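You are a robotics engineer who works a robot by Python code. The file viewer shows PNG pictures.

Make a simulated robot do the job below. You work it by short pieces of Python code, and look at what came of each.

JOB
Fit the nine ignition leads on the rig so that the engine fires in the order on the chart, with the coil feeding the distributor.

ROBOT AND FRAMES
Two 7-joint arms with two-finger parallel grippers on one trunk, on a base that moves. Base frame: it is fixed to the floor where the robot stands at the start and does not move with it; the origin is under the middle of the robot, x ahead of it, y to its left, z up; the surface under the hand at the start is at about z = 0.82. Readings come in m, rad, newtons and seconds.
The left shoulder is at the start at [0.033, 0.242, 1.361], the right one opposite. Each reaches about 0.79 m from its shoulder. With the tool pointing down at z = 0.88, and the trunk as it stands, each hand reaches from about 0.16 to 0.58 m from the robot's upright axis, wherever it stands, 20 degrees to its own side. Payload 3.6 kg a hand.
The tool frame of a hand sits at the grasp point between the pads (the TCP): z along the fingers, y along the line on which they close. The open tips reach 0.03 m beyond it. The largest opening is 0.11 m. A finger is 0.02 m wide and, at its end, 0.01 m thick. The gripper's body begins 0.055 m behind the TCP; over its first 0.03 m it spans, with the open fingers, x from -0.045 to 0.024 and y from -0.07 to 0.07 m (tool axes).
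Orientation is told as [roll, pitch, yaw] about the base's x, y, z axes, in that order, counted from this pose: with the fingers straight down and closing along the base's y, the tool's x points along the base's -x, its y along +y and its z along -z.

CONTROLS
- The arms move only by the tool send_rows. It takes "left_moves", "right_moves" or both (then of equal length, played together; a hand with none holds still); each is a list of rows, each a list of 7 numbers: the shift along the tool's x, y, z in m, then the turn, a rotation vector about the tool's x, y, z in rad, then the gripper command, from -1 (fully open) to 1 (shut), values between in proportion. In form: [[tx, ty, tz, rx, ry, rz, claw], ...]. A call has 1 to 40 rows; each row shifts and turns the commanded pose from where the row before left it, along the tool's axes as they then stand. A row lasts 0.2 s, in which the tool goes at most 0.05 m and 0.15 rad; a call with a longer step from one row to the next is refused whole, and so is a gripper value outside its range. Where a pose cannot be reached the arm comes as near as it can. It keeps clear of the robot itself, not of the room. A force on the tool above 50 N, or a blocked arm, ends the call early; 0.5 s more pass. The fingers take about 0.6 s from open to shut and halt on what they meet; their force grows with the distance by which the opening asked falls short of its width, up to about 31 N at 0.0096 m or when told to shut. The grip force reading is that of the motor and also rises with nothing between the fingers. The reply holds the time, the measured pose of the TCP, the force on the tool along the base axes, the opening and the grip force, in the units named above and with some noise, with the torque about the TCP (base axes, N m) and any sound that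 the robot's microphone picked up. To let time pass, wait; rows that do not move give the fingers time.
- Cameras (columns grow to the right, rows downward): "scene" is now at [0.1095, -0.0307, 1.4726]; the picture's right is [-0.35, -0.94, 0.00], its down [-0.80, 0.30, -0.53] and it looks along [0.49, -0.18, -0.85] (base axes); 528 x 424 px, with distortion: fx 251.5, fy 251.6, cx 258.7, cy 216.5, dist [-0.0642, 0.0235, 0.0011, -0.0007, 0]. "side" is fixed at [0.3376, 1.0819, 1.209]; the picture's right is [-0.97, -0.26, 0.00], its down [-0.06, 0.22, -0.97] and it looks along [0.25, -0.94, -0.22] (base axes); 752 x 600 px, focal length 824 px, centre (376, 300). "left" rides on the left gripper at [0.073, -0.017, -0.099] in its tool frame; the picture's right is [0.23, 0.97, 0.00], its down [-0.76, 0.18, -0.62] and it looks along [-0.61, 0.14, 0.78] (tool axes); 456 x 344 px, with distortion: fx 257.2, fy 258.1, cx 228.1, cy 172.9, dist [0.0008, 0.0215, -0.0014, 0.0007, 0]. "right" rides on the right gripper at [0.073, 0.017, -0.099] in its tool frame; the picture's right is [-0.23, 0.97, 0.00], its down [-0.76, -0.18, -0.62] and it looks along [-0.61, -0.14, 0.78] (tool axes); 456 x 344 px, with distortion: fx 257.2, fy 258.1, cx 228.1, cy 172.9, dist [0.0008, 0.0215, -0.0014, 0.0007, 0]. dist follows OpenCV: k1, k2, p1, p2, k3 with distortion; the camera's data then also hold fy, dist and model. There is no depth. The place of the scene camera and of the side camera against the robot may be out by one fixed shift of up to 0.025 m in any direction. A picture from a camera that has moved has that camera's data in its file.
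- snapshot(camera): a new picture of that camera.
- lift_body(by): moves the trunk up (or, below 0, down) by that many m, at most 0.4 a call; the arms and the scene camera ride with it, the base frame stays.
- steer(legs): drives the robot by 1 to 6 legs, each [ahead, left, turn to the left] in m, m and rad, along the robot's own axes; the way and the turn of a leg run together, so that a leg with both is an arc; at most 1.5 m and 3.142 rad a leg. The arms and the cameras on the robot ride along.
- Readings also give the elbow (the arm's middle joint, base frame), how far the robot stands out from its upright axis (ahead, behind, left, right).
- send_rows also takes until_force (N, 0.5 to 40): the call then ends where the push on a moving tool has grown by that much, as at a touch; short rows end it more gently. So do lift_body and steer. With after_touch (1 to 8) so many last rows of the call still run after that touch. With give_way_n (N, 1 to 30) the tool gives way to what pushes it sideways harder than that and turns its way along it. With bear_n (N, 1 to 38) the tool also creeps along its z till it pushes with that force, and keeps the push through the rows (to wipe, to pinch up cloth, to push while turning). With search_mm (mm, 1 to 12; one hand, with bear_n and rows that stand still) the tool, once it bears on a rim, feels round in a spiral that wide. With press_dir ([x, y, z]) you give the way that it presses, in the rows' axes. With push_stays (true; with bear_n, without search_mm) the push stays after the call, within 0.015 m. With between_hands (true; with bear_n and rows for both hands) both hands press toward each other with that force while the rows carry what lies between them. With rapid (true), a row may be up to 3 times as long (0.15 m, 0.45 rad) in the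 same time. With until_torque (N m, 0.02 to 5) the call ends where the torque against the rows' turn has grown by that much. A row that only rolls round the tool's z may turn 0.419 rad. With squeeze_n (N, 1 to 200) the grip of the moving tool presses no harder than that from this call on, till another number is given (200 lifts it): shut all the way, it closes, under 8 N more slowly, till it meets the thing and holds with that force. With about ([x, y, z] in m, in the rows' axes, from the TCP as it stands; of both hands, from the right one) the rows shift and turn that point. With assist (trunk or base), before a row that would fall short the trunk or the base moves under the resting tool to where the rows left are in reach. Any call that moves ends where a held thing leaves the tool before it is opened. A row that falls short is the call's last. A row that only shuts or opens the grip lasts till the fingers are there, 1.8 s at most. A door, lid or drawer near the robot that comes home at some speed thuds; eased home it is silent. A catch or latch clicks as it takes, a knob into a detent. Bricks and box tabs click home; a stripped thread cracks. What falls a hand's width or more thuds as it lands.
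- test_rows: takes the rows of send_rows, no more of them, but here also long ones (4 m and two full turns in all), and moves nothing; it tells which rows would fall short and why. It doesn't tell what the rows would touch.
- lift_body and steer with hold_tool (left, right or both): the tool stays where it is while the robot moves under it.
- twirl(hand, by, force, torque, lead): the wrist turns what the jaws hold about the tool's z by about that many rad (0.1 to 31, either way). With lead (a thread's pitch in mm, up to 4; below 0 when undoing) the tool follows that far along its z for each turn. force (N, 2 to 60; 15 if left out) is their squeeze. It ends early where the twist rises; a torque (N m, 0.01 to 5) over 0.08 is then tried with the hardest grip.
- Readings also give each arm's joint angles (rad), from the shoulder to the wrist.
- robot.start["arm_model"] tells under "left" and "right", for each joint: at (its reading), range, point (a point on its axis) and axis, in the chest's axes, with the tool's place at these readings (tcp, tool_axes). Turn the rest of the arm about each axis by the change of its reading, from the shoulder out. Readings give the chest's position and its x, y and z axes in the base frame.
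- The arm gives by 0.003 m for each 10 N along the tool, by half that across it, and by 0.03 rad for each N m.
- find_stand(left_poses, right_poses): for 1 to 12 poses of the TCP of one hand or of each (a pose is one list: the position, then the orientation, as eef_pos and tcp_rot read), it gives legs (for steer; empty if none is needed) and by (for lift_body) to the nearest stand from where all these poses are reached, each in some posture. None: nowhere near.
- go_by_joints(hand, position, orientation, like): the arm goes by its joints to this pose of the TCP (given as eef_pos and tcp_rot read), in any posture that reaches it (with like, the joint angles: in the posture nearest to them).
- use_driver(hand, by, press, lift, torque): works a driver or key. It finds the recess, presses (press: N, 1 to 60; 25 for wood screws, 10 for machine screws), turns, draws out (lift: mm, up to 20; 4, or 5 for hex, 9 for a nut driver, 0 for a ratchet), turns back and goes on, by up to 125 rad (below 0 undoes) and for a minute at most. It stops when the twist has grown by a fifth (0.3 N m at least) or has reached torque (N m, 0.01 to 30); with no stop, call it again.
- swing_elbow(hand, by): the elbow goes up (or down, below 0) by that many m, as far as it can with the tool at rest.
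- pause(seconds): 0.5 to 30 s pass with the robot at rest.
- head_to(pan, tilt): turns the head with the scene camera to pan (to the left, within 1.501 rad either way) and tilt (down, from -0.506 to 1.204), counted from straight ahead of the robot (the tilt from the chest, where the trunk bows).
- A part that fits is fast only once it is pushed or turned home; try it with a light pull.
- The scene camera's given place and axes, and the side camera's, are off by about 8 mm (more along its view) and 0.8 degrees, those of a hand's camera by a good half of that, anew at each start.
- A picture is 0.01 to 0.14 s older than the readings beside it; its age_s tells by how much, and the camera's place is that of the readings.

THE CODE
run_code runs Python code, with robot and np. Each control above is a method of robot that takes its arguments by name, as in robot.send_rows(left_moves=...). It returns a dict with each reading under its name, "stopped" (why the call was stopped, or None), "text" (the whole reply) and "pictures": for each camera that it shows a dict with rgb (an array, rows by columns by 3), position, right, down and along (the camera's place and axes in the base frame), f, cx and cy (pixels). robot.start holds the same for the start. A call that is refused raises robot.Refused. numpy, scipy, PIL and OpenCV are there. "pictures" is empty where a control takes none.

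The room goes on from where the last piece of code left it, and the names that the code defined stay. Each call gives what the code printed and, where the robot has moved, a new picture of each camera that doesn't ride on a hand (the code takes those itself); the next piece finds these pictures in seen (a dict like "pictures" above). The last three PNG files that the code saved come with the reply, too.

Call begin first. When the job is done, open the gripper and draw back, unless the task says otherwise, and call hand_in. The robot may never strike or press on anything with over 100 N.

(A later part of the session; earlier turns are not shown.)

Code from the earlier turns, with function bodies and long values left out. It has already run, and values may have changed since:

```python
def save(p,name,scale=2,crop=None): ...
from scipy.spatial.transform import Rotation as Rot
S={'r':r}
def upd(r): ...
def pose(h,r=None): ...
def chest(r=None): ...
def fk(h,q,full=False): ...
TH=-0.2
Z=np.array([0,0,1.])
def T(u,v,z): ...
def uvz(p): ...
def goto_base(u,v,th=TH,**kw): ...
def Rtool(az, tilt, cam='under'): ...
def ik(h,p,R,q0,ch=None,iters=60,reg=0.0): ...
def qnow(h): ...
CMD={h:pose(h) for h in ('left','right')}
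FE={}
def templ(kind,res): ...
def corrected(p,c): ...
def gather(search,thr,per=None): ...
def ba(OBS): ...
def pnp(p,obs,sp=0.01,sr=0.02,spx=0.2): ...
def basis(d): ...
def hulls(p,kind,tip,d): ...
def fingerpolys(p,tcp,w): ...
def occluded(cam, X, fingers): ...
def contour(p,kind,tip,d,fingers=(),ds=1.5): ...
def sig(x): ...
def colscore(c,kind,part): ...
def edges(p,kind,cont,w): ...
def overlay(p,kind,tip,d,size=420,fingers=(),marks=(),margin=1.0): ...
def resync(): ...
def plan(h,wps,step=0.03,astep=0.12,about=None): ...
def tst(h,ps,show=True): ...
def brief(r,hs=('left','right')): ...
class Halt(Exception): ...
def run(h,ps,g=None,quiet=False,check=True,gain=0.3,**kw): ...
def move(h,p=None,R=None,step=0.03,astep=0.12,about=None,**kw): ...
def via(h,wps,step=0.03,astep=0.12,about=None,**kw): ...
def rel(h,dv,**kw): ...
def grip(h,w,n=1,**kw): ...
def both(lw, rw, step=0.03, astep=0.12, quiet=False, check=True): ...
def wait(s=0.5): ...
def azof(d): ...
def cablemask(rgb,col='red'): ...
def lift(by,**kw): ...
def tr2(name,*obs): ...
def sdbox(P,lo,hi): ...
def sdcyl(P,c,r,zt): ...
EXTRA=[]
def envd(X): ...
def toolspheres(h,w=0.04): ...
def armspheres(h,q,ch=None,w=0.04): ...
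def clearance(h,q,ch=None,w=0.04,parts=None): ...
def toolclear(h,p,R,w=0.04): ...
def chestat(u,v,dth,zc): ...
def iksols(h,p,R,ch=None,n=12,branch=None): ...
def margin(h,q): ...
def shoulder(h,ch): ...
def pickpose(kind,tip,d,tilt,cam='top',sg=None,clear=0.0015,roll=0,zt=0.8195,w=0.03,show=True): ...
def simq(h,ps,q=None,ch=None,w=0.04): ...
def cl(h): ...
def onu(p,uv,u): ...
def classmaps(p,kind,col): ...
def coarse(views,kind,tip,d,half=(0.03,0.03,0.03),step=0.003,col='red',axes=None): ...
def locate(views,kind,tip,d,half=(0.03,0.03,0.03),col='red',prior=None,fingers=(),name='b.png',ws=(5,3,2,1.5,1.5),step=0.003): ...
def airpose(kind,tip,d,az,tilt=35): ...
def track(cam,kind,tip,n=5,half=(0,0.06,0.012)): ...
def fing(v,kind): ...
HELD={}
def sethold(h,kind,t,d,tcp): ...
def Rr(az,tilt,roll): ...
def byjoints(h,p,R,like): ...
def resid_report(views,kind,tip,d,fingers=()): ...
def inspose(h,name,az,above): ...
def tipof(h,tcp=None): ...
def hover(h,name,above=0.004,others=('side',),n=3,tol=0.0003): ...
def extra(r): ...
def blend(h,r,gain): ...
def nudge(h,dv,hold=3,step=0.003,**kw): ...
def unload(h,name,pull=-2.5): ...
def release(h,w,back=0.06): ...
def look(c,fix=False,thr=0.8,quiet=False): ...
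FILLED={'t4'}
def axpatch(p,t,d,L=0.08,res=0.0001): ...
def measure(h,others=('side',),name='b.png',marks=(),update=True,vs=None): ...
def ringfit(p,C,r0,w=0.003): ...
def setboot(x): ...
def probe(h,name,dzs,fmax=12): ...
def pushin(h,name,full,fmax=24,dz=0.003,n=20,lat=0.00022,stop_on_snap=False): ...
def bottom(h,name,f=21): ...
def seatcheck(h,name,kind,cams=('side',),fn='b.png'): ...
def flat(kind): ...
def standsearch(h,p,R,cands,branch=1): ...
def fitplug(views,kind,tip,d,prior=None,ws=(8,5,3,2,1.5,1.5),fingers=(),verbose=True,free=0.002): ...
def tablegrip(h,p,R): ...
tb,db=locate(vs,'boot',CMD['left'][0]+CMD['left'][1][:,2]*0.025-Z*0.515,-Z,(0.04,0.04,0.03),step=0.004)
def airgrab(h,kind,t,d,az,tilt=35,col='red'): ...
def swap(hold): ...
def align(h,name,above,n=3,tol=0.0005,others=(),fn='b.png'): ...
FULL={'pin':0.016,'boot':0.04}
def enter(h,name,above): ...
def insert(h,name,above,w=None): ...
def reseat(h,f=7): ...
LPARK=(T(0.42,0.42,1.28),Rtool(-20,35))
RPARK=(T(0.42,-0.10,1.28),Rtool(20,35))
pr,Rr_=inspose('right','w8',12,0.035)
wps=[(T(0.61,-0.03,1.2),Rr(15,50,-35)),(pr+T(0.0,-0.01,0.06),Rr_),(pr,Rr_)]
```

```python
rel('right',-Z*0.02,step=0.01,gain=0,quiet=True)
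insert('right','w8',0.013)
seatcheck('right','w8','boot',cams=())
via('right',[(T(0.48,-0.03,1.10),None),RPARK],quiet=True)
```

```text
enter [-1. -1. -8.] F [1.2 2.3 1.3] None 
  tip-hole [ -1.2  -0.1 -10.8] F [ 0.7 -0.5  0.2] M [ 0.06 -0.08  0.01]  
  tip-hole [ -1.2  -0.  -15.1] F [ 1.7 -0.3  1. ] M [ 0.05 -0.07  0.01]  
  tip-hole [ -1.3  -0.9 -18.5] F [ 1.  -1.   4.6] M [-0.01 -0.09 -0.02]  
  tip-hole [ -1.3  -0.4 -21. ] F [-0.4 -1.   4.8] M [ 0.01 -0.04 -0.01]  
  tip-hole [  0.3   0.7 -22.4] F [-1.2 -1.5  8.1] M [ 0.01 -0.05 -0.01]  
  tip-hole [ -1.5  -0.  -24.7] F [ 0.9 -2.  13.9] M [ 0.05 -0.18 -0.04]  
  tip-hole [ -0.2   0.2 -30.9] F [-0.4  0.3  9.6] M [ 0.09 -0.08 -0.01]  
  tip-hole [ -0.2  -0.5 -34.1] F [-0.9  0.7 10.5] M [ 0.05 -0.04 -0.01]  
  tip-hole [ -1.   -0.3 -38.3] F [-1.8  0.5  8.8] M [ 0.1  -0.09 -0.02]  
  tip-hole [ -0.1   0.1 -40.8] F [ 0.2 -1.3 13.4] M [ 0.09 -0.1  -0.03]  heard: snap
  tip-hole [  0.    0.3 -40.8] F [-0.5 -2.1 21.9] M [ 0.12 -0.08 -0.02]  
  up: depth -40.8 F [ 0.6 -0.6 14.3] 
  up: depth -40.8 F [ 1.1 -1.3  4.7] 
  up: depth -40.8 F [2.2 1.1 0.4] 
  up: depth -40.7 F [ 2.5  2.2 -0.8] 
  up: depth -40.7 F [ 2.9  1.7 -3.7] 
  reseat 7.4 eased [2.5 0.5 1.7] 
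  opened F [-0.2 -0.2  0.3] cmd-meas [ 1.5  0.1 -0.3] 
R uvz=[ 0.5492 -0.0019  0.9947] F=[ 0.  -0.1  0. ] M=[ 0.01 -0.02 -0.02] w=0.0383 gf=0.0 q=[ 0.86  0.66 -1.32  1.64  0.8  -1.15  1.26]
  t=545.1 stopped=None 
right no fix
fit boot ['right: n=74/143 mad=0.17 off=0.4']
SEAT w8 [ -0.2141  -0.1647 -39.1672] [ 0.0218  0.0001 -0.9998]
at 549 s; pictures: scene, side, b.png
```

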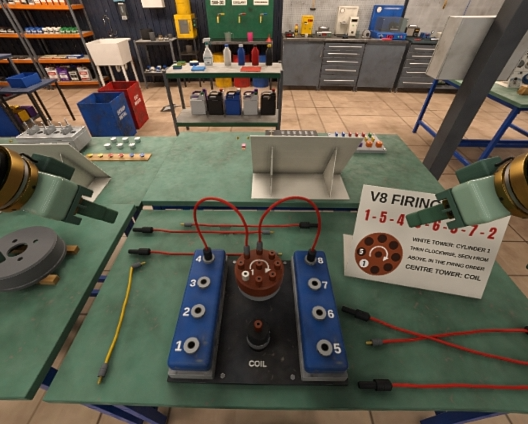

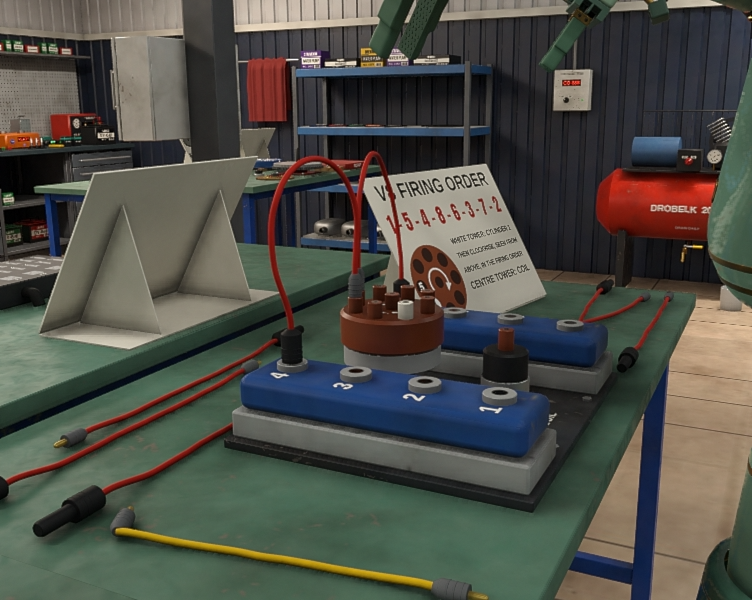

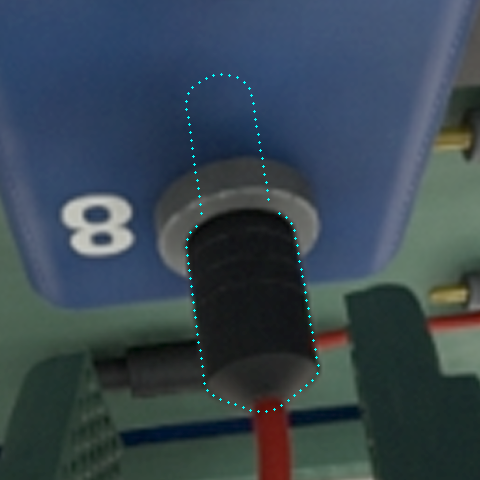

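```python
EXTRA+= [('arch8a',np.array([0.615,0.005]),0.02,1.12),('arch8b',np.array([0.612,0.09]),0.05,1.16),('arch8c',np.array([0.607,0.165]),0.02,1.12)]
vs=[look('side'),look('scene',True)]
tD,dD=locate(vs,'pin',T(0.843,0.482,0.828),T(0.05,1,0),(0.012,0.012,0),prior=flat('pin'),step=0.002,name=None)
pD,RD=pickpose('pin',tD,dD,0,w=0.03)
standsearch('left',pD,RD,[(0.11,0.24,-50,1.263)])
grip('left',0.03,quiet=True)
move('left',T(0.56,0.53,1.22),RD,quiet=True)
lift(1.263-S['r']['chest position'][2])
goto_base(0.11,0.24,TH+np.radians(-50),hold_tool='left'); resync(); brief(S['r'])
wps=[(T(0.76,0.52,1.05),RD),(pD+Z*0.07,RD)]
simq('left',plan('left',wps+[(pD,RD)]))
via('left',wps); cl('left')
wait(); vs=[look('left'),look('side')]
tD,dD=locate(vs,'pin',tD,dD,None,prior=flat('pin'))
```

```text
scene fix t1 w1 w5 w2 w6 w3 w7 [ 0.1 -0.6 -0.5] maxerr 0.06
coarse score 5.32 shift [-0.002 -0.002  0.   ]
fit pin ['side: n=63/66 mad=0.39 off=0.1', 'scene: n=21/21 mad=0.59 off=-0.0']
pin tip [0.8406 0.4825 0.8279] dir [0.0393 0.9991 0.013 ]
contact length 20.0 mm; mid [-0.0001 -0.      0.0235]
(0.11, 0.24, -50, 1.263) 0.565 ((0.09, 'arch4a', 'fore'), array([ 1.18,  1.36, -1.9 ,  0.91,  2.34, -1.05, -1.07]))
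L uvz=[0.5618 0.5314 1.2152] F=[-0.   0.1  0.7] M=[-0.02 -0.    0.01] w=0.0303 gf=0.0 q=[ 1.46  0.83 -1.28  1.28  2.18 -2.15 -0.44]
  t=551.9 stopped=None 
chest [0.062  0.1683 1.2657] tilt -0.0858 stopped None
base uv [0.0893 0.2295] h -1.071 stopped None chest [0.1147 0.2026 1.2617]
L uvz=[0.5592 0.5316 1.0902] F=[0.2 0.9 0.2] M=[-0.   -0.04  0.  ] w=0.0303 gf=0.1 q=[ 1.73  2.56 -1.5   2.24  2.33 -2.11 -0.34]
R uvz=[ 0.1377 -0.2418  1.1541] F=[-0.3  0.4  0.6] M=[-0.01 -0.01  0.01] w=0.0383 gf=0.1 q=[ 1.2   1.36 -0.84  2.49  1.8  -1.64  1.26]
  t=563.9 stopped=None cut short: leg 2
sim left clear (0.039, 'table', 'hand') margin 0.09 err 0.0002 q [ 1.41  1.24 -2.41  0.73  2.75 -1.01 -1.29]
L uvz=[0.8419 0.4544 0.9217] F=[-0.6  0.6 -0.3] M=[ 0.02 -0.02 -0.03] w=0.0303 gf=0.0 q=[ 1.66  1.46 -2.2   0.95  2.33 -1.27 -1.  ]
  t=567.0 stopped=None 
clear left (0.103, 'bbench', 'hand') (0.105, 'arch4a', 'fore') chest z 1.2581
fit pin ['left: n=108/113 mad=0.28 off=2.2', 'side: n=60/66 mad=0.38 off=0.8']
pin tip [0.84   0.4822 0.8279] dir [-0.0136  0.9996  0.0245]
at 567 s; pictures: scene, side, b.png
```

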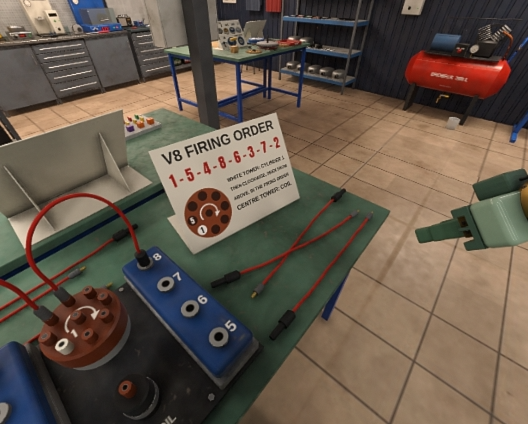

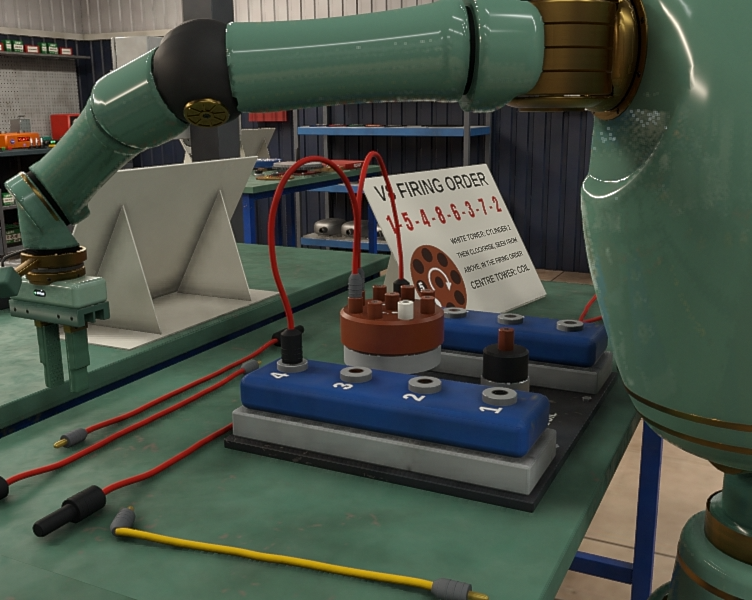

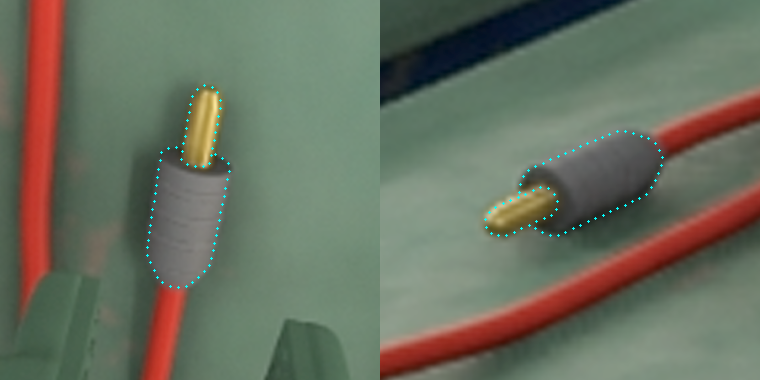

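```python
pD,RD=pickpose('pin',tD,dD,0,w=0.03,clear=0.002)
tablegrip('left',pD,RD)
wps=[(T(0.84,0.48,1.0),Rr(-25,5,65)),(T(0.84,0.48,1.2),Rr(-15,50,120)),(T(0.83,0.46,1.40),Rr(-15,85,175))]
simq('left',plan('left',wps))
via('left',wps,step=0.02)
s1=look('side'); save(s1,'a.png',1)
lift(1.388-S['r']['chest position'][2])
move('left',T(0.70,0.42,1.69),Rr(-35,88,180),step=0.02)
```

```text
contact length 20.0 mm; mid [-0.0001 -0.      0.0243]
L uvz=[0.8404 0.4528 0.8513] F=[ 0.4  0.8 -0.7] M=[ 0.01 -0.01 -0.01] w=0.0303 gf=0.0 q=[ 1.21  1.29 -2.01  0.72  2.52 -1.09 -1.15]
  t=569.9 stopped=None 
L uvz=[0.8402 0.4532 0.8511] F=[0.5 0.4 1.2] M=[-0.03 -0.05  0.  ] w=0.0143 gf=30.6 q=[ 1.21  1.29 -2.01  0.72  2.52 -1.09 -1.16]
  t=570.4 stopped=None 
sim left clear (0.064, 'table', 'hand') margin 0.44 err 0.0 q [ 2.07  2.04 -1.21  1.86  1.36 -1.06 -2.4 ]
L uvz=[0.8301 0.4593 1.4001] F=[ 0.5 -0.3 -0.7] M=[0.01 0.   0.03] w=0.0143 gf=31.1 q=[ 1.97  2.06 -1.16  1.85  1.36 -1.   -2.39]
  t=576.8 stopped=None 
chest [0.1009 0.2196 1.3918] tilt -0.0268 stopped None
L uvz=[0.6999 0.4212 1.6916] F=[ 0.4  0.3 -1. ] M=[0.   0.04 0.01] w=0.0143 gf=30.5 q=[ 1.23  2.21 -0.35  1.74  2.14 -1.   -2.72]
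  t=583.2 stopped=None
at 583 s; pictures: scene, side, a.png
```

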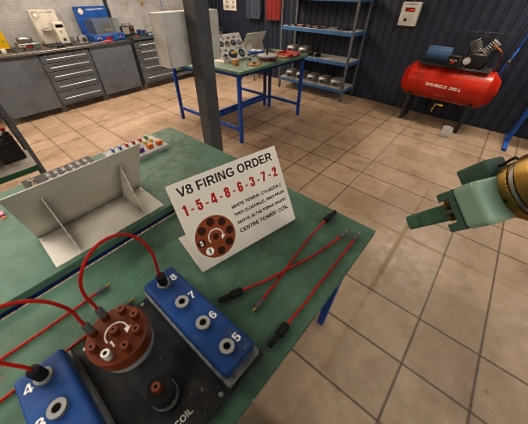

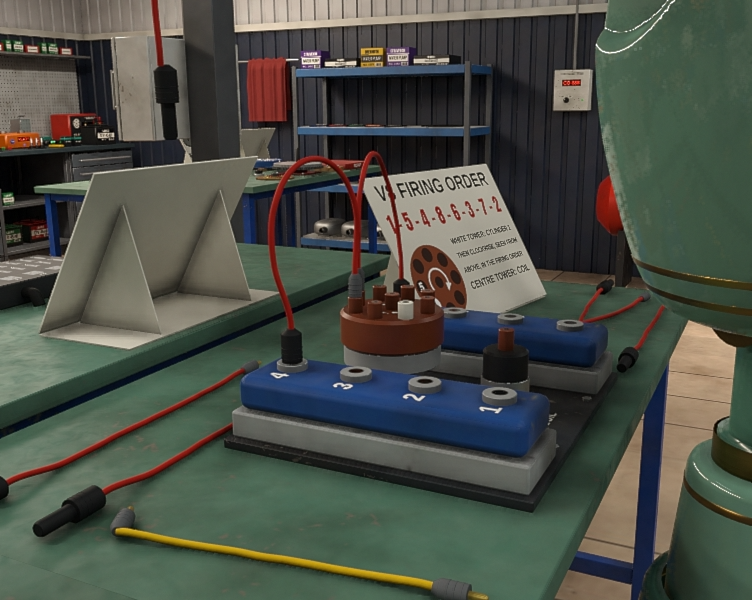

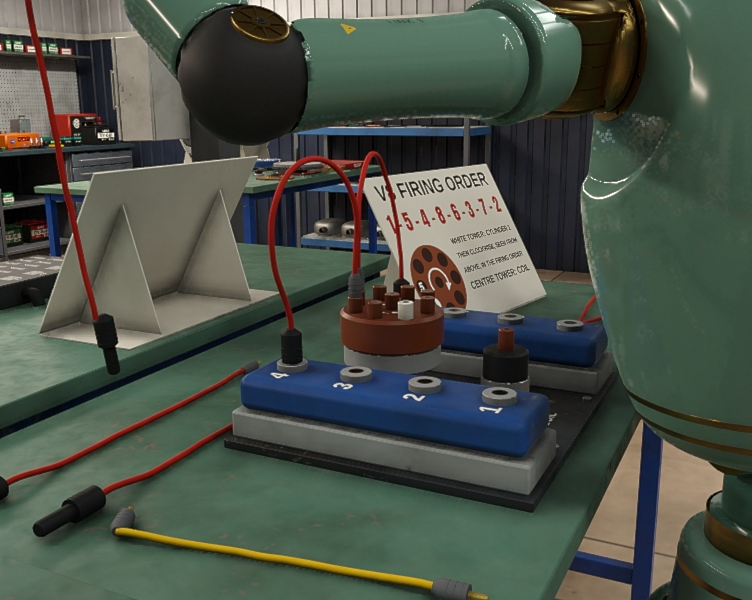

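```python
move('left',T(0.64,0.38,1.71),Rr(-45,88,180),step=0.02,quiet=True)
goto_base(0.03,0.1675,TH,hold_tool='left'); resync(); brief(S['r'])
via('left',[(T(0.56,0.34,1.71),Rr(-45,88,180)),(T(0.50,0.15,1.70),Rr(-45,88,180))],step=0.015)
move('right',T(0.44,-0.12,1.28),Rtool(25,35),quiet=True)
wait(22)
vs=[look('side'),look('scene',True)]
tb,db=locate(vs,'boot',CMD['left'][0]+CMD['left'][1][:,2]*0.025-Z*0.52,-Z,(0.04,0.04,0.03),step=0.004,name='a.png')
airgrab('right','boot',tb,db,25)
```

```text
base uv [0.0638 0.1904] h -0.196 stopped None chest [0.0722 0.1969 1.3908]
L uvz=[0.6393 0.3807 1.7104] F=[-0.5  0.2 -0.2] M=[0.02 0.01 0.  ] w=0.0143 gf=31.1 q=[-1.13  2.49  2.07  1.18  2.09 -1.   -3.  ]
R uvz=[ 0.4526 -0.0694  1.2848] F=[0.9 0.6 0.3] M=[ 0.02 -0.05  0.01] w=0.0383 gf=0.1 q=[ 1.13  1.3  -0.85  2.42  1.79 -1.66  1.24]
  t=598.1 stopped=None cut short: leg 2
TEST left 20 left hand would fall short: row 17, 18, 19, 20 (row 17: joint 2 at its end (1 is at the shoulder); short by 0.016 m and 0.0 rad; another posture of the arm reaches the last pose; with assist the robot looks for a place from which the rows are in reach)
Traceback (most recent call last):
  File "code74", line 4, in <module>
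    via('left',[(T(0.56,0.34,1.71),Rr(-45,88,180)),(T(0.50,0.15,1.70),Rr(-45,88,180))],step=0.015)
    ~~~^^^^^^^^^^^^^^^^^^^^^^^^^^^^^^^^^^^^^^^^^^^^^^^^^^^^^^^^^^^^^^^^^^^^^^^^^^^^^^^^^^^^^^^^^^^
  File "code18", line 40, in via
    def via(h,wps,step=0.03,astep=0.12,about=None,**kw): return run(h,plan(h,wps,step,astep,about),**kw)
                                                                ~~~^^^^^^^^^^^^^^^^^^^^^^^^^^^^^^^^^^^^^
  File "code18", line 28, in run
    if check and not tst(h,ps): raise Halt('not in reach')
                                ^^^^^^^^^^^^^^^^^^^^^^^^^^
Halt: not in reach
at 599 s; pictures: scene, side
```

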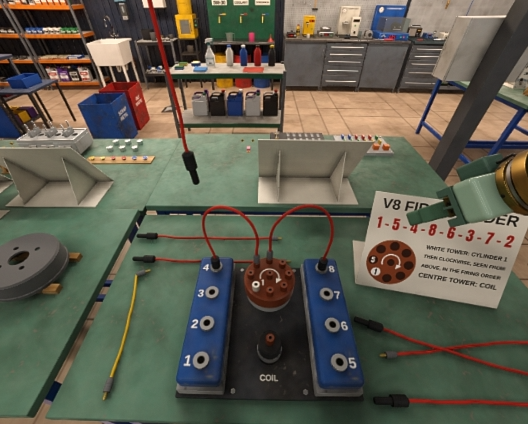

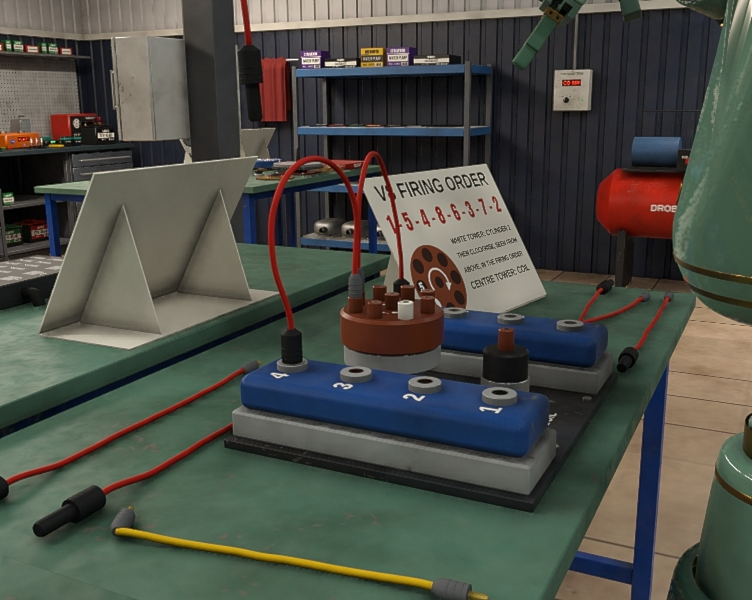

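```python
Rq=Rr(-15,88,180)
for pt in [T(0.58,0.56,1.69),T(0.52,0.62,1.69),T(0.50,0.66,1.68)]:
    q=simq('left',plan('left',[(pt,Rq)])); print(tst('left',plan('left',[(pt,Rq)])))
```

```text
sim left clear (0.473, 'arch4b', 'upper') margin 0.03 err 0.0 q [-1.01  2.04  1.92  1.58  1.68 -1.07 -2.51]
True
sim left clear (0.473, 'arch4b', 'upper') margin 0.03 err 0.0 q [-1.    1.86  2.    1.63  1.88 -1.17 -2.62]
True
sim left clear (0.473, 'arch4b', 'upper') margin 0.03 err 0.0 q [-1.02  1.77  2.04  1.6   1.99 -1.19 -2.74]
True
at 600 s; pictures: scene, side
```

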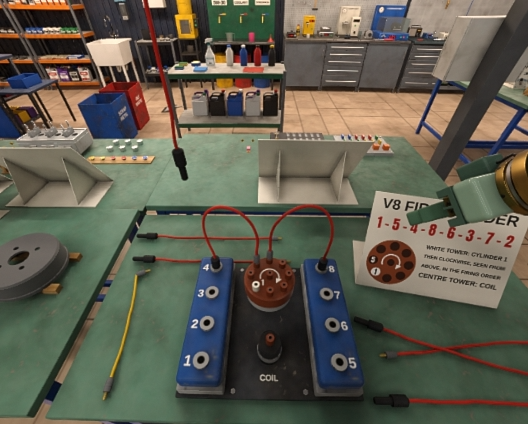

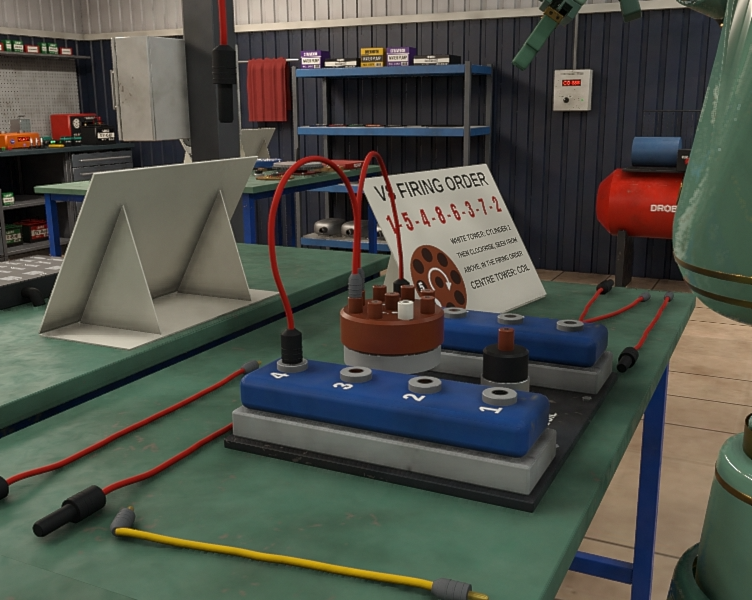

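```python
pt=T(0.52,0.62,1.69)
move('left',pt,Rq,step=0.015)
q=qnow('left'); like=q.copy(); like[0]+=np.pi; like[1]=np.pi-q[1]; like[2]-=np.pi; print(like)
byjoints('left',pt,Rq,like)
```

```text
L uvz=[0.5198 0.6197 1.6903] F=[ 0.6  0.1 -0.8] M=[0.01 0.   0.  ] w=0.0143 gf=31.3 q=[-0.79  1.84  1.75  1.62  1.92 -1.1  -2.65]
  t=604.6 stopped=None 
[ 2.3476  1.3016 -1.3876  1.625   1.92   -1.098  -2.651 ]
Traceback (most recent call last):
  File "code76", line 5, in <module>
    byjoints('left',pt,Rq,like)
    ~~~~~~~~^^^^^^^^^^^^^^^^^^^
  File "code43", line 3, in byjoints
    r=upd(robot.go_by_joints(hand=h,position=[float(x) for x in p],orientation=[float(x) for x in R2rpy(R)],like=[float(x) for x in like])); CMD[h]=(np.array(p),R); blend(h,r,0.5); brief(r,(h,)); return r
          ~~~~~~~~~~~~~~~~~~^^^^^^^^^^^^^^^^^^^^^^^^^^^^^^^^^^^^^^^^^^^^^^^^^^^^^^^^^^^^^^^^^^^^^^^^^^^^^^^^^^^^^^^^^^^^^^^^^^^^^^^^^^^^^^
Refused: it found no way there; nothing moved
at 605 s; pictures: scene, side
```

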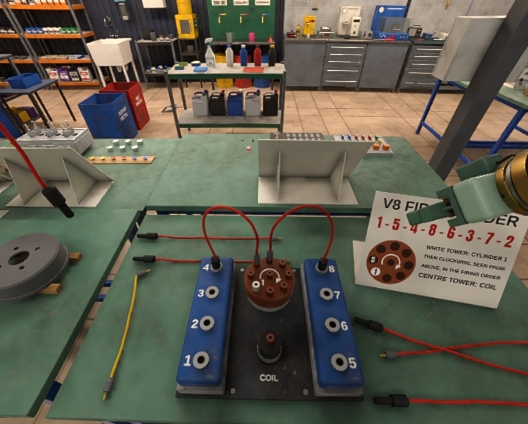

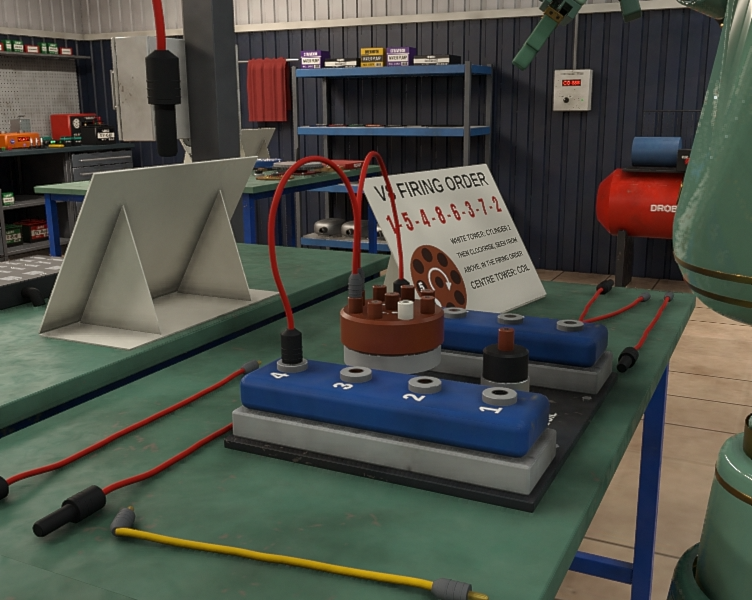

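```python
def jdev(h,qa,qb):
    c,Rc=chest(); P=np.array([c+Rc@fk(h,qa+(qb-qa)*f)[0] for f in np.linspace(0,1,30)]); a,b=P[0],P[-1]
    ab=b-a; tt=np.clip((P-a)@ab/max(ab@ab,1e-9),0,1); return np.linalg.norm(P-a-tt[:,None]*ab,axis=1).max().round(3),(min(a[2],b[2])-P[:,2].min()).round(3),uvz(b)
q=qnow('left'); print(jdev('left',q,like))
for pt2 in [T(0.45,0.70,1.69),T(0.42,0.72,1.69),T(0.42,0.68,1.66),T(0.40,0.74,1.66)]:
    for az in(-15,10):
        R2=Rr(az,88,170); qq=simq('left',plan('left',[(pt2,R2)])); lk=qq.copy(); lk[0]+=np.pi; lk[1]=np.pi-qq[1]; lk[2]-=np.pi; print(uvz(pt2),az,jdev('left',qq,lk))
```

```text
(np.float64(0.147), np.float64(0.054), array([0.5184, 0.6193, 1.6907]))
sim left clear (0.494, 'bankL', 'upper') margin 0.35 err 0.0 q [-0.71  1.69  1.81  1.55  2.16 -1.3  -2.65]
[0.45 0.7  1.69] -15 (np.float64(0.061), np.float64(0.027), array([0.45  , 0.6999, 1.6902]))
sim left clear (0.495, 'bankL', 'upper') margin 0.4 err 0.0 q [-0.65  1.71  1.75  1.8   1.62 -1.45 -2.07]
[0.45 0.7  1.69] 10 (np.float64(0.074), np.float64(0.035), array([0.45  , 0.6999, 1.6902]))
sim left clear (0.494, 'bankL', 'upper') margin 0.34 err 0.0 q [-0.67  1.64  1.84  1.53  2.23 -1.41 -2.65]
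[0.42 0.72 1.69] -15 (np.float64(0.037), np.float64(0.018), array([0.42  , 0.7199, 1.6902]))
sim left clear (0.494, 'bankL', 'upper') margin 0.4 err 0.0 q [-0.61  1.65  1.79  1.8   1.7  -1.51 -2.13]
[0.42 0.72 1.69] 10 (np.float64(0.043), np.float64(0.022), array([0.42  , 0.7199, 1.6902]))
sim left clear (0.491, 'lbench', 'upper') margin 0.37 err 0.0 q [-0.71  1.55  1.82  1.76  2.14 -1.28 -2.55]
[0.42 0.68 1.66] -15 (np.float64(0.009), np.float64(0.0), array([0.42  , 0.6799, 1.6602]))
sim left clear (0.493, 'bankL', 'upper') margin 0.39 err 0.0 q [-0.65  1.61  1.77  2.    1.64 -1.51 -1.96]
[0.42 0.68 1.66] 10 (np.float64(0.017), np.float64(0.007), array([0.42  , 0.6799, 1.6602]))
sim left clear (0.488, 'lbench', 'upper') margin 0.28 err 0.0 q [-0.69  1.53  1.85  1.58  2.28 -1.41 -2.72]
[0.4  0.74 1.66] -15 (np.float64(0.021), np.float64(0.0), array([0.4   , 0.7399, 1.6602]))
sim left clear (0.488, 'lbench', 'upper') margin 0.39 err 0.0 q [-0.64  1.53  1.82  1.87  1.73 -1.47 -2.2 ]
[0.4  0.74 1.66] 10 (np.float64(0.022), np.float64(0.0), array([0.4   , 0.7399, 1.6602]))
at 605 s; pictures: none, as the robot has not moved
```

```python
pt,R2=T(0.43,0.67,1.67),Rr(-10,88,170)
move('left',pt,R2,step=0.015)
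q=qnow('left'); like=q.copy(); like[0]+=np.pi; like[1]=np.pi-q[1]; like[2]-=np.pi; print(like,jdev('left',q,like))
byjoints('left',pt,R2,like)
```

```text
L uvz=[0.4307 0.6711 1.671 ] F=[-0.3  0.4  0. ] M=[-0.    0.02  0.01] w=0.0143 gf=30.3 q=[-0.64  1.6   1.76  1.8   1.99 -1.3  -2.4 ]
  t=608.8 stopped=None 
[ 2.4976  1.5416 -1.3786  1.803   1.993  -1.299  -2.403 ] (np.float64(0.014), np.float64(0.006), array([0.4282, 0.6712, 1.6708]))
L uvz=[0.43   0.6697 1.6698] F=[ 0.4 -0.4  0.1] M=[-0.01  0.03  0.01] w=0.0143 gf=30.9 q=[-0.63  1.6   1.74  1.8   2.   -1.3  -2.4 ]
  t=614.1 stopped=None
at 614 s; pictures: scene, side
```

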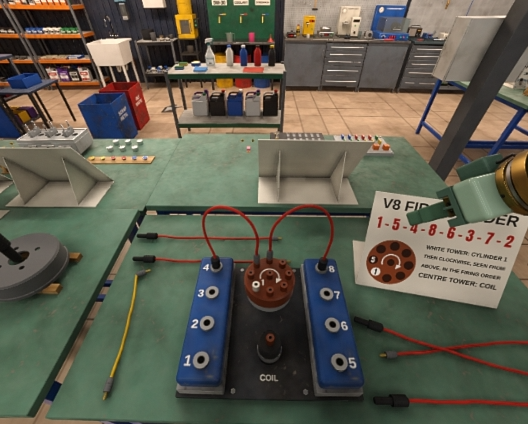

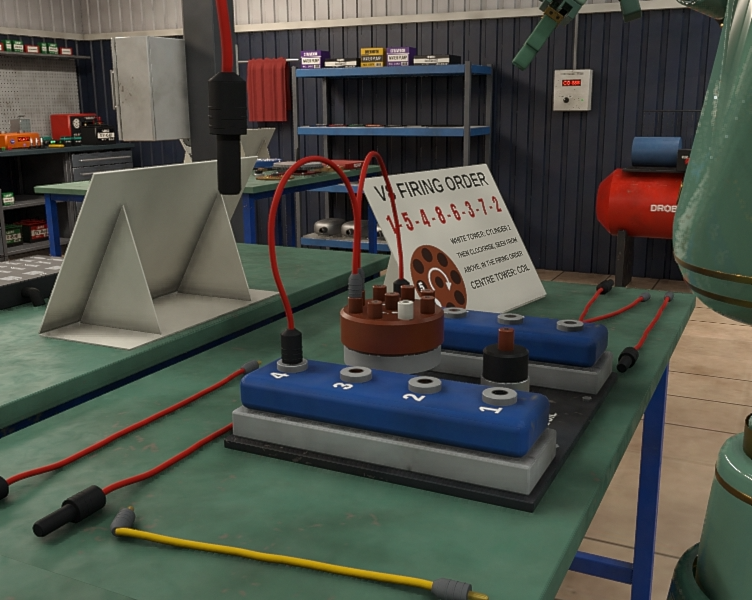

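```python
q=qnow('left'); opts=[]
for pt2,az in [(T(0.50,0.58,1.69),-20),(T(0.52,0.50,1.69),-25),(T(0.52,0.42,1.70),-30),(T(0.48,0.55,1.64),-20),(T(0.48,0.45,1.64),-25)]:
    R2=Rr(az,88,175)
    for q0 in ([2.3,1.1,-1.3,1.8,1.7,-1.2,-2.3],[1.7,1.1,-0.8,1.8,1.7,-1.2,-2.3]):
        qq,e1,e2=ik('left',pt2,R2,q0); print(uvz(pt2),qq.round(2),round(e1,4),jdev('left',q,qq)); opts.append((pt2,R2,qq))
```

```text
[0.5  0.58 1.69] [ 2.25  1.3  -1.25  1.72  1.94 -1.13 -2.5 ] 0.0 (np.float64(0.049), np.float64(0.031), array([0.5 , 0.58, 1.69]))
[0.5  0.58 1.69] [ 1.84  1.21 -0.71  1.72  1.88 -1.33 -2.43] 0.0 (np.float64(0.062), np.float64(0.039), array([0.5 , 0.58, 1.69]))
[0.52 0.5  1.69] [ 2.23  1.17 -1.26  1.78  1.83 -1.05 -2.37] 0.0001 (np.float64(0.066), np.float64(0.044), array([0.52, 0.5 , 1.69]))
[0.52 0.5  1.69] [ 1.85  1.07 -0.76  1.78  1.77 -1.3  -2.31] 0.0002 (np.float64(0.079), np.float64(0.058), array([0.52  , 0.4999, 1.6899]))
[0.52 0.42 1.7 ] [ 2.24  1.02 -1.27  1.8   1.76 -1.03 -2.23] 0.0001 (np.float64(0.081), np.float64(0.054), array([0.5199, 0.42  , 1.7   ]))
[0.52 0.42 1.7 ] [ 1.91  0.9  -0.8   1.8   1.7  -1.32 -2.18] 0.0 (np.float64(0.098), np.float64(0.074), array([0.52, 0.42, 1.7 ]))
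[0.48 0.55 1.64] [ 2.2   1.42 -1.27  1.99  1.81 -1.04 -2.34] 0.0 (np.float64(0.027), np.float64(0.004), array([0.48, 0.55, 1.64]))
[0.48 0.55 1.64] [ 1.7   1.36 -0.7   1.99  1.79 -1.17 -2.31] 0.0 (np.float64(0.035), np.float64(0.01), array([0.48, 0.55, 1.64]))
[0.48 0.45 1.64] [ 2.22  1.25 -1.29  2.11  1.63 -1.04 -2.04] 0.0002 (np.float64(0.047), np.float64(0.015), array([0.4798, 0.45  , 1.64  ]))
[0.48 0.45 1.64] [ 1.8   1.16 -0.78  2.11  1.64 -1.27 -2.02] 0.0 (np.float64(0.061), np.float64(0.029), array([0.48, 0.45, 1.64]))
at 614 s; pictures: none, as the robot has not moved
```

```python
pt2,R2,qq=opts[8]
byjoints('left',pt2,R2,qq)
```

```text
Traceback (most recent call last):
  File "code80", line 3, in <module>
    byjoints('left',pt2,R2,qq)
    ~~~~~~~~^^^^^^^^^^^^^^^^^^
  File "code43", line 3, in byjoints
    r=upd(robot.go_by_joints(hand=h,position=[float(x) for x in p],orientation=[float(x) for x in R2rpy(R)],like=[float(x) for x in like])); CMD[h]=(np.array(p),R); blend(h,r,0.5); brief(r,(h,)); return r
          ~~~~~~~~~~~~~~~~~~^^^^^^^^^^^^^^^^^^^^^^^^^^^^^^^^^^^^^^^^^^^^^^^^^^^^^^^^^^^^^^^^^^^^^^^^^^^^^^^^^^^^^^^^^^^^^^^^^^^^^^^^^^^^^^
Refused: it found no way there; nothing moved
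at 614 s; pictures: scene, side
```

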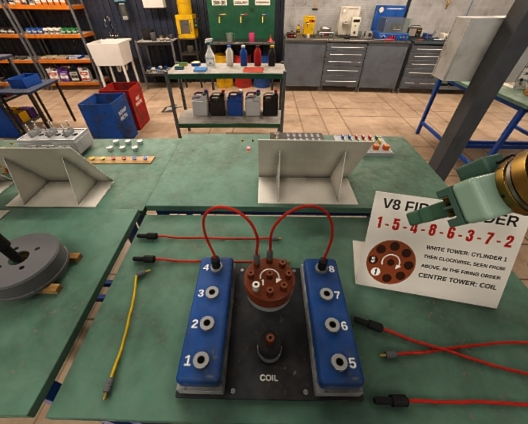

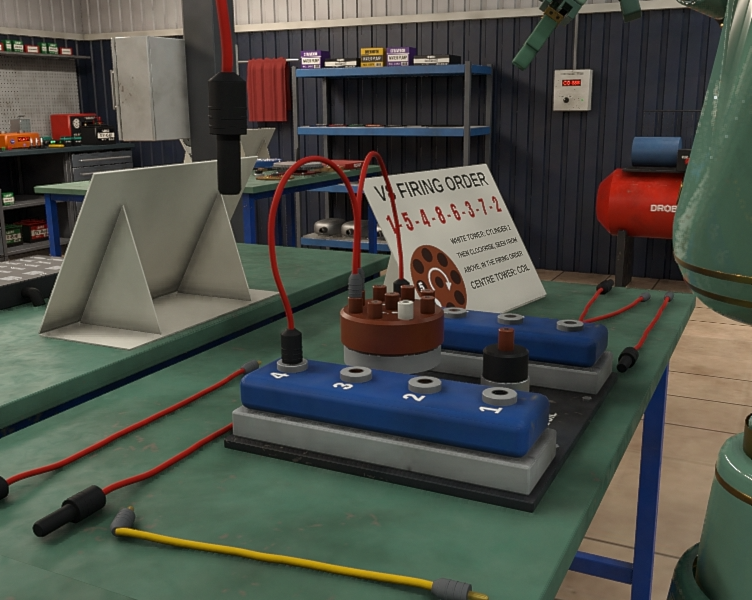

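```python
def elbow(h,by):
    r=upd(robot.swing_elbow(hand=h,by=by)); blend(h,r,0.3); print('elbow',uvz(r[h+'_elbow']),np.round(r[h+'_joint angles'],2),r['stopped'],extra(r)); return r
print(uvz(S['r']['left_elbow']),uvz(shoulder('left',chest())))
elbow('left',-0.04); elbow('left',-0.04)
```

```text
[0.1117 0.7479 1.4224] [0.0908 0.4386 1.3906]
elbow [0.1117 0.7479 1.4224] [-0.63  1.6   1.74  1.8   2.   -1.3  -2.4 ] None left hand out of reach, approached as far as the arm can: row 1
elbow [0.1117 0.7479 1.4224] [-0.63  1.6   1.74  1.8   2.   -1.3  -2.4 ] None left hand out of reach, approached as far as the arm can: row 1
at 615 s; pictures: scene, side
```

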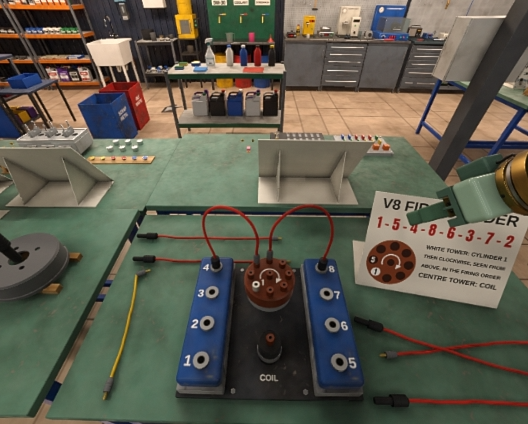

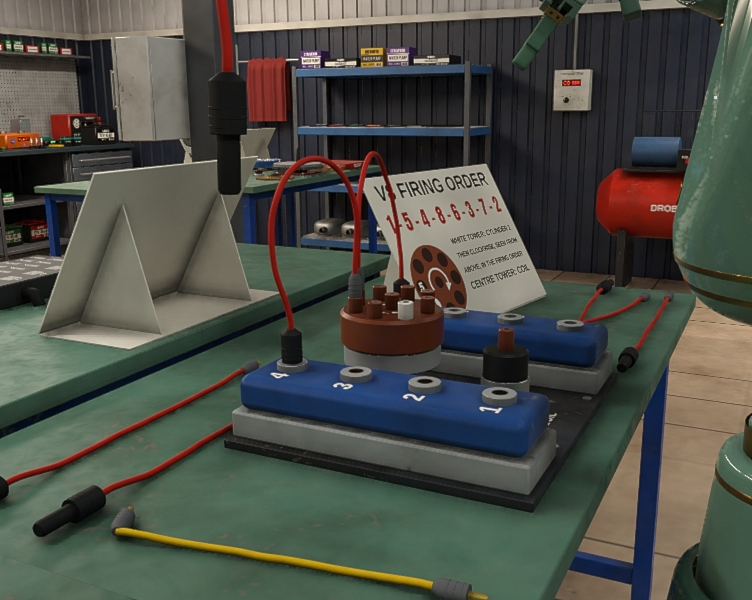

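```python
R2=Rr(-10,88,170)
wps=[(T(0.40,0.69,1.60),R2),(T(0.40,0.68,1.55),R2),(T(0.46,0.62,1.54),Rr(-15,88,170)),(T(0.50,0.52,1.58),Rr(-20,88,175)),(T(0.52,0.42,1.68),Rr(-30,88,180))]
for k in range(1,6): simq('left',plan('left',wps[:k],0.01))
print(tst('left',plan('left',wps)))
```

```text
sim left clear (0.451, 'lbench', 'upper') margin 0.48 err 0.0002 q [-0.65  1.35  1.7   1.98  2.03 -1.21 -2.52]
sim left clear (0.424, 'lbench', 'upper') margin 0.39 err 0.0002 q [-0.67  1.21  1.61  2.13  1.95 -1.09 -2.56]
sim left clear (0.424, 'lbench', 'upper') margin 0.35 err 0.0002 q [-0.72  1.36  1.46  2.16  1.74 -0.85 -2.47]
sim left clear (0.424, 'lbench', 'upper') margin 0.34 err 0.0002 q [-0.72  1.68  1.45  2.15  1.52 -0.82 -2.19]
sim left clear (0.424, 'lbench', 'upper') margin 0.34 err 0.0002 q [-0.66  2.07  1.52  1.87  1.74 -0.83 -2.32]
True
at 615 s; pictures: scene, side
```

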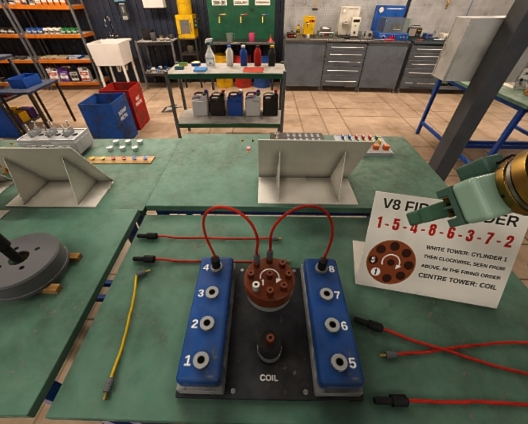

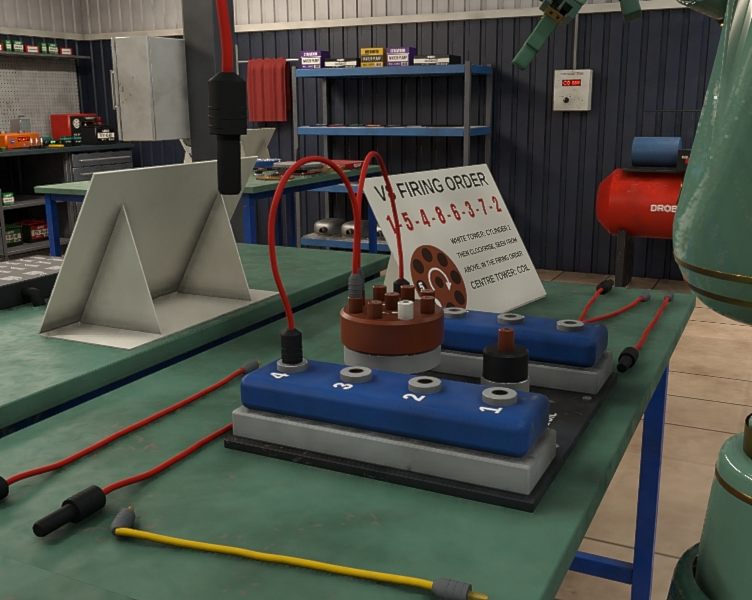

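```python
move('left',T(0.41,0.68,1.585),R2,step=0.012)
elbow('left',-0.05); elbow('left',-0.05)
```

```text
L uvz=[0.4103 0.6806 1.585 ] F=[ 0.   0.  -1.8] M=[ 0.01 -0.02  0.02] w=0.0143 gf=31.5 q=[-0.63  1.33  1.64  2.04  1.97 -1.16 -2.5 ]
  t=617.2 stopped=None 
elbow [0.1584 0.7356 1.3113] [ 0.53  1.17  0.78  2.04  1.94 -1.67 -2.33] None 
elbow [0.1901 0.7251 1.3015] [ 0.71  1.09  0.7   2.04  1.95 -1.82 -2.28] None left hand out of reach, approached as far as the arm can: row 1
at 621 s; pictures: scene, side
```

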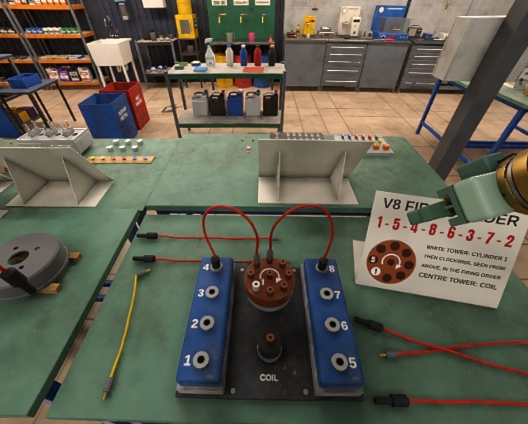

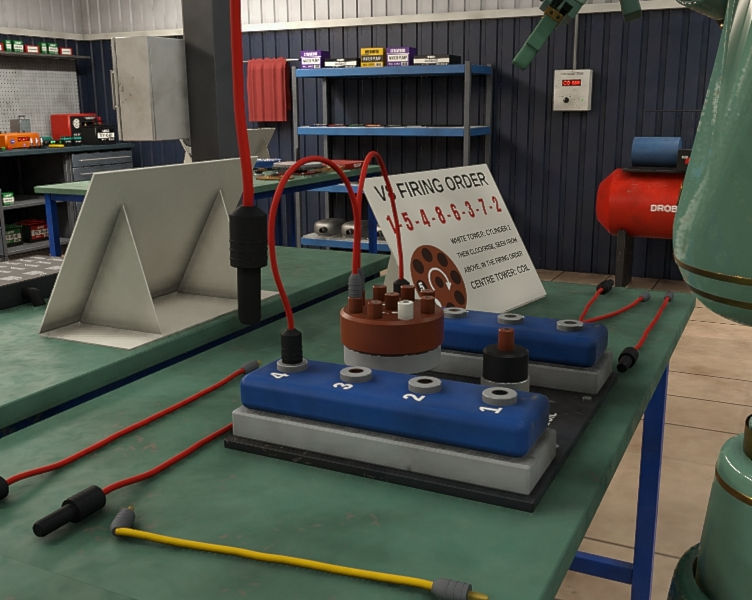

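```python
wps=[(T(0.50,0.52,1.60),Rr(-20,88,175)),(T(0.52,0.42,1.70),Rr(-30,88,180)),(T(0.52,0.30,1.71),Rr(-40,88,180))]
simq('left',plan('left',wps))
via('left',wps,step=0.015); print(uvz(S['r']['left_elbow']))
goto_base(0.03,0.1675,TH); resync()
move('left',T(0.50,0.15,1.70),Rr(-45,88,180),step=0.015); print(uvz(S['r']['left_elbow']))
```

```text
sim left clear (0.372, 'drum', 'upper') margin 0.4 err 0.0 q [ 1.76  0.44 -0.51  1.73  1.56 -1.59 -2.2 ]
L uvz=[0.5207 0.2996 1.7105] F=[ 0.1 -0.1 -0.2] M=[0.02 0.02 0.01] w=0.0143 gf=31.5 q=[ 1.74  0.42 -0.48  1.74  1.56 -1.62 -2.2 ]
  t=627.5 stopped=None 
[0.375  0.5506 1.4613]
base uv [0.0334 0.172 ] h -0.2 stopped None chest [0.0408 0.1738 1.3915]
L uvz=[0.4978 0.1488 1.7015] F=[ 0.4 -0.1 -0.7] M=[0.03 0.02 0.02] w=0.0143 gf=30.9 q=[ 1.77  0.15 -0.61  1.61  1.33 -1.49 -2.2 ]
  t=632.1 stopped=None 
[0.362  0.4446 1.4656]
at 632 s; pictures: scene, side
```

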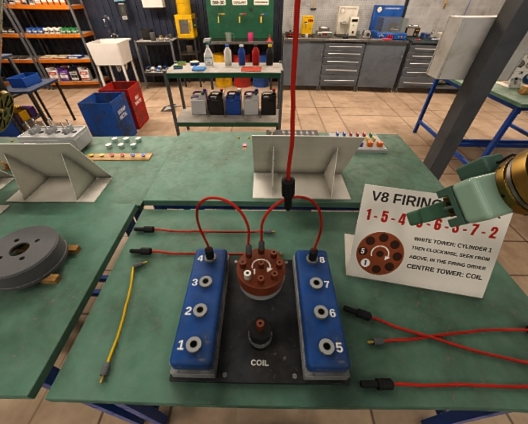

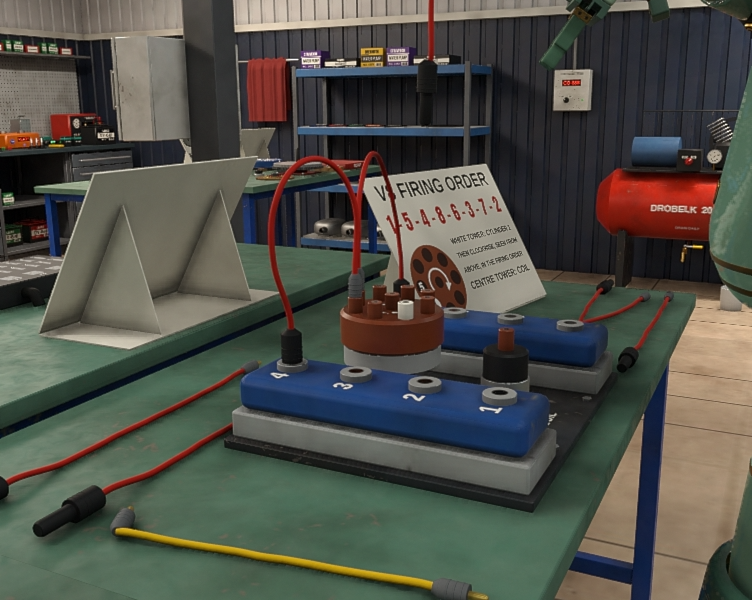

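```python
elbow('left',0.04)
move('right',T(0.44,-0.12,1.28),Rtool(25,35),quiet=True)
wait(20)
vs=[look('side'),look('scene',True)]
tb,db=locate(vs,'boot',CMD['left'][0]+CMD['left'][1][:,2]*0.025-Z*0.52,-Z,(0.04,0.04,0.03),step=0.004,name='a.png')
airgrab('right','boot',tb,db,25)
```

```text
elbow [0.3372 0.4906 1.5076] [ 1.93  0.31 -0.87  1.61  1.4  -1.24 -2.14] None 
scene fix t1 w1 w5 w2 w6 w3 w7 [ 0.  -0.8 -0.5] maxerr 0.07
coarse score 4.32 shift [-0.008  0.004  0.006]
fit boot ['side: n=81/106 mad=0.31 off=0.8', 'scene: n=52/56 mad=0.12 off=-0.2']
boot tip [0.5132 0.1334 1.1824] dir [ 0.0313 -0.0305 -0.999 ]
right no fix
fit boot ['right: n=151/161 mad=0.24 off=-1.3', 'side: n=81/106 mad=0.48 off=1.3']
boot tip [0.5141 0.1323 1.1814] dir [ 0.0301 -0.0299 -0.9991]
R uvz=[0.5003 0.1288 1.2551] F=[0.5 0.5 0.8] M=[ 0.02 -0.02 -0.03] w=0.0232 gf=31.0 q=[ 1.31  0.46 -1.18  2.01  1.52 -1.94  1.56]
  t=665.2 stopped=None 
right no fix
in hand right ('boot', array([ 0.0303, -0.    ,  0.0683]), array([0.5735, 0.0027, 0.8192])) angle 35.0
fit boot ['right: n=158/165 mad=0.30 off=-0.8', 'side: n=63/88 mad=0.36 off=-0.8']
in hand right ('boot', array([0.0311, 0.0004, 0.0686]), array([0.5724, 0.0035, 0.82  ])) angle 34.9
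at 666 s; pictures: scene, side, a.png, b.png
```

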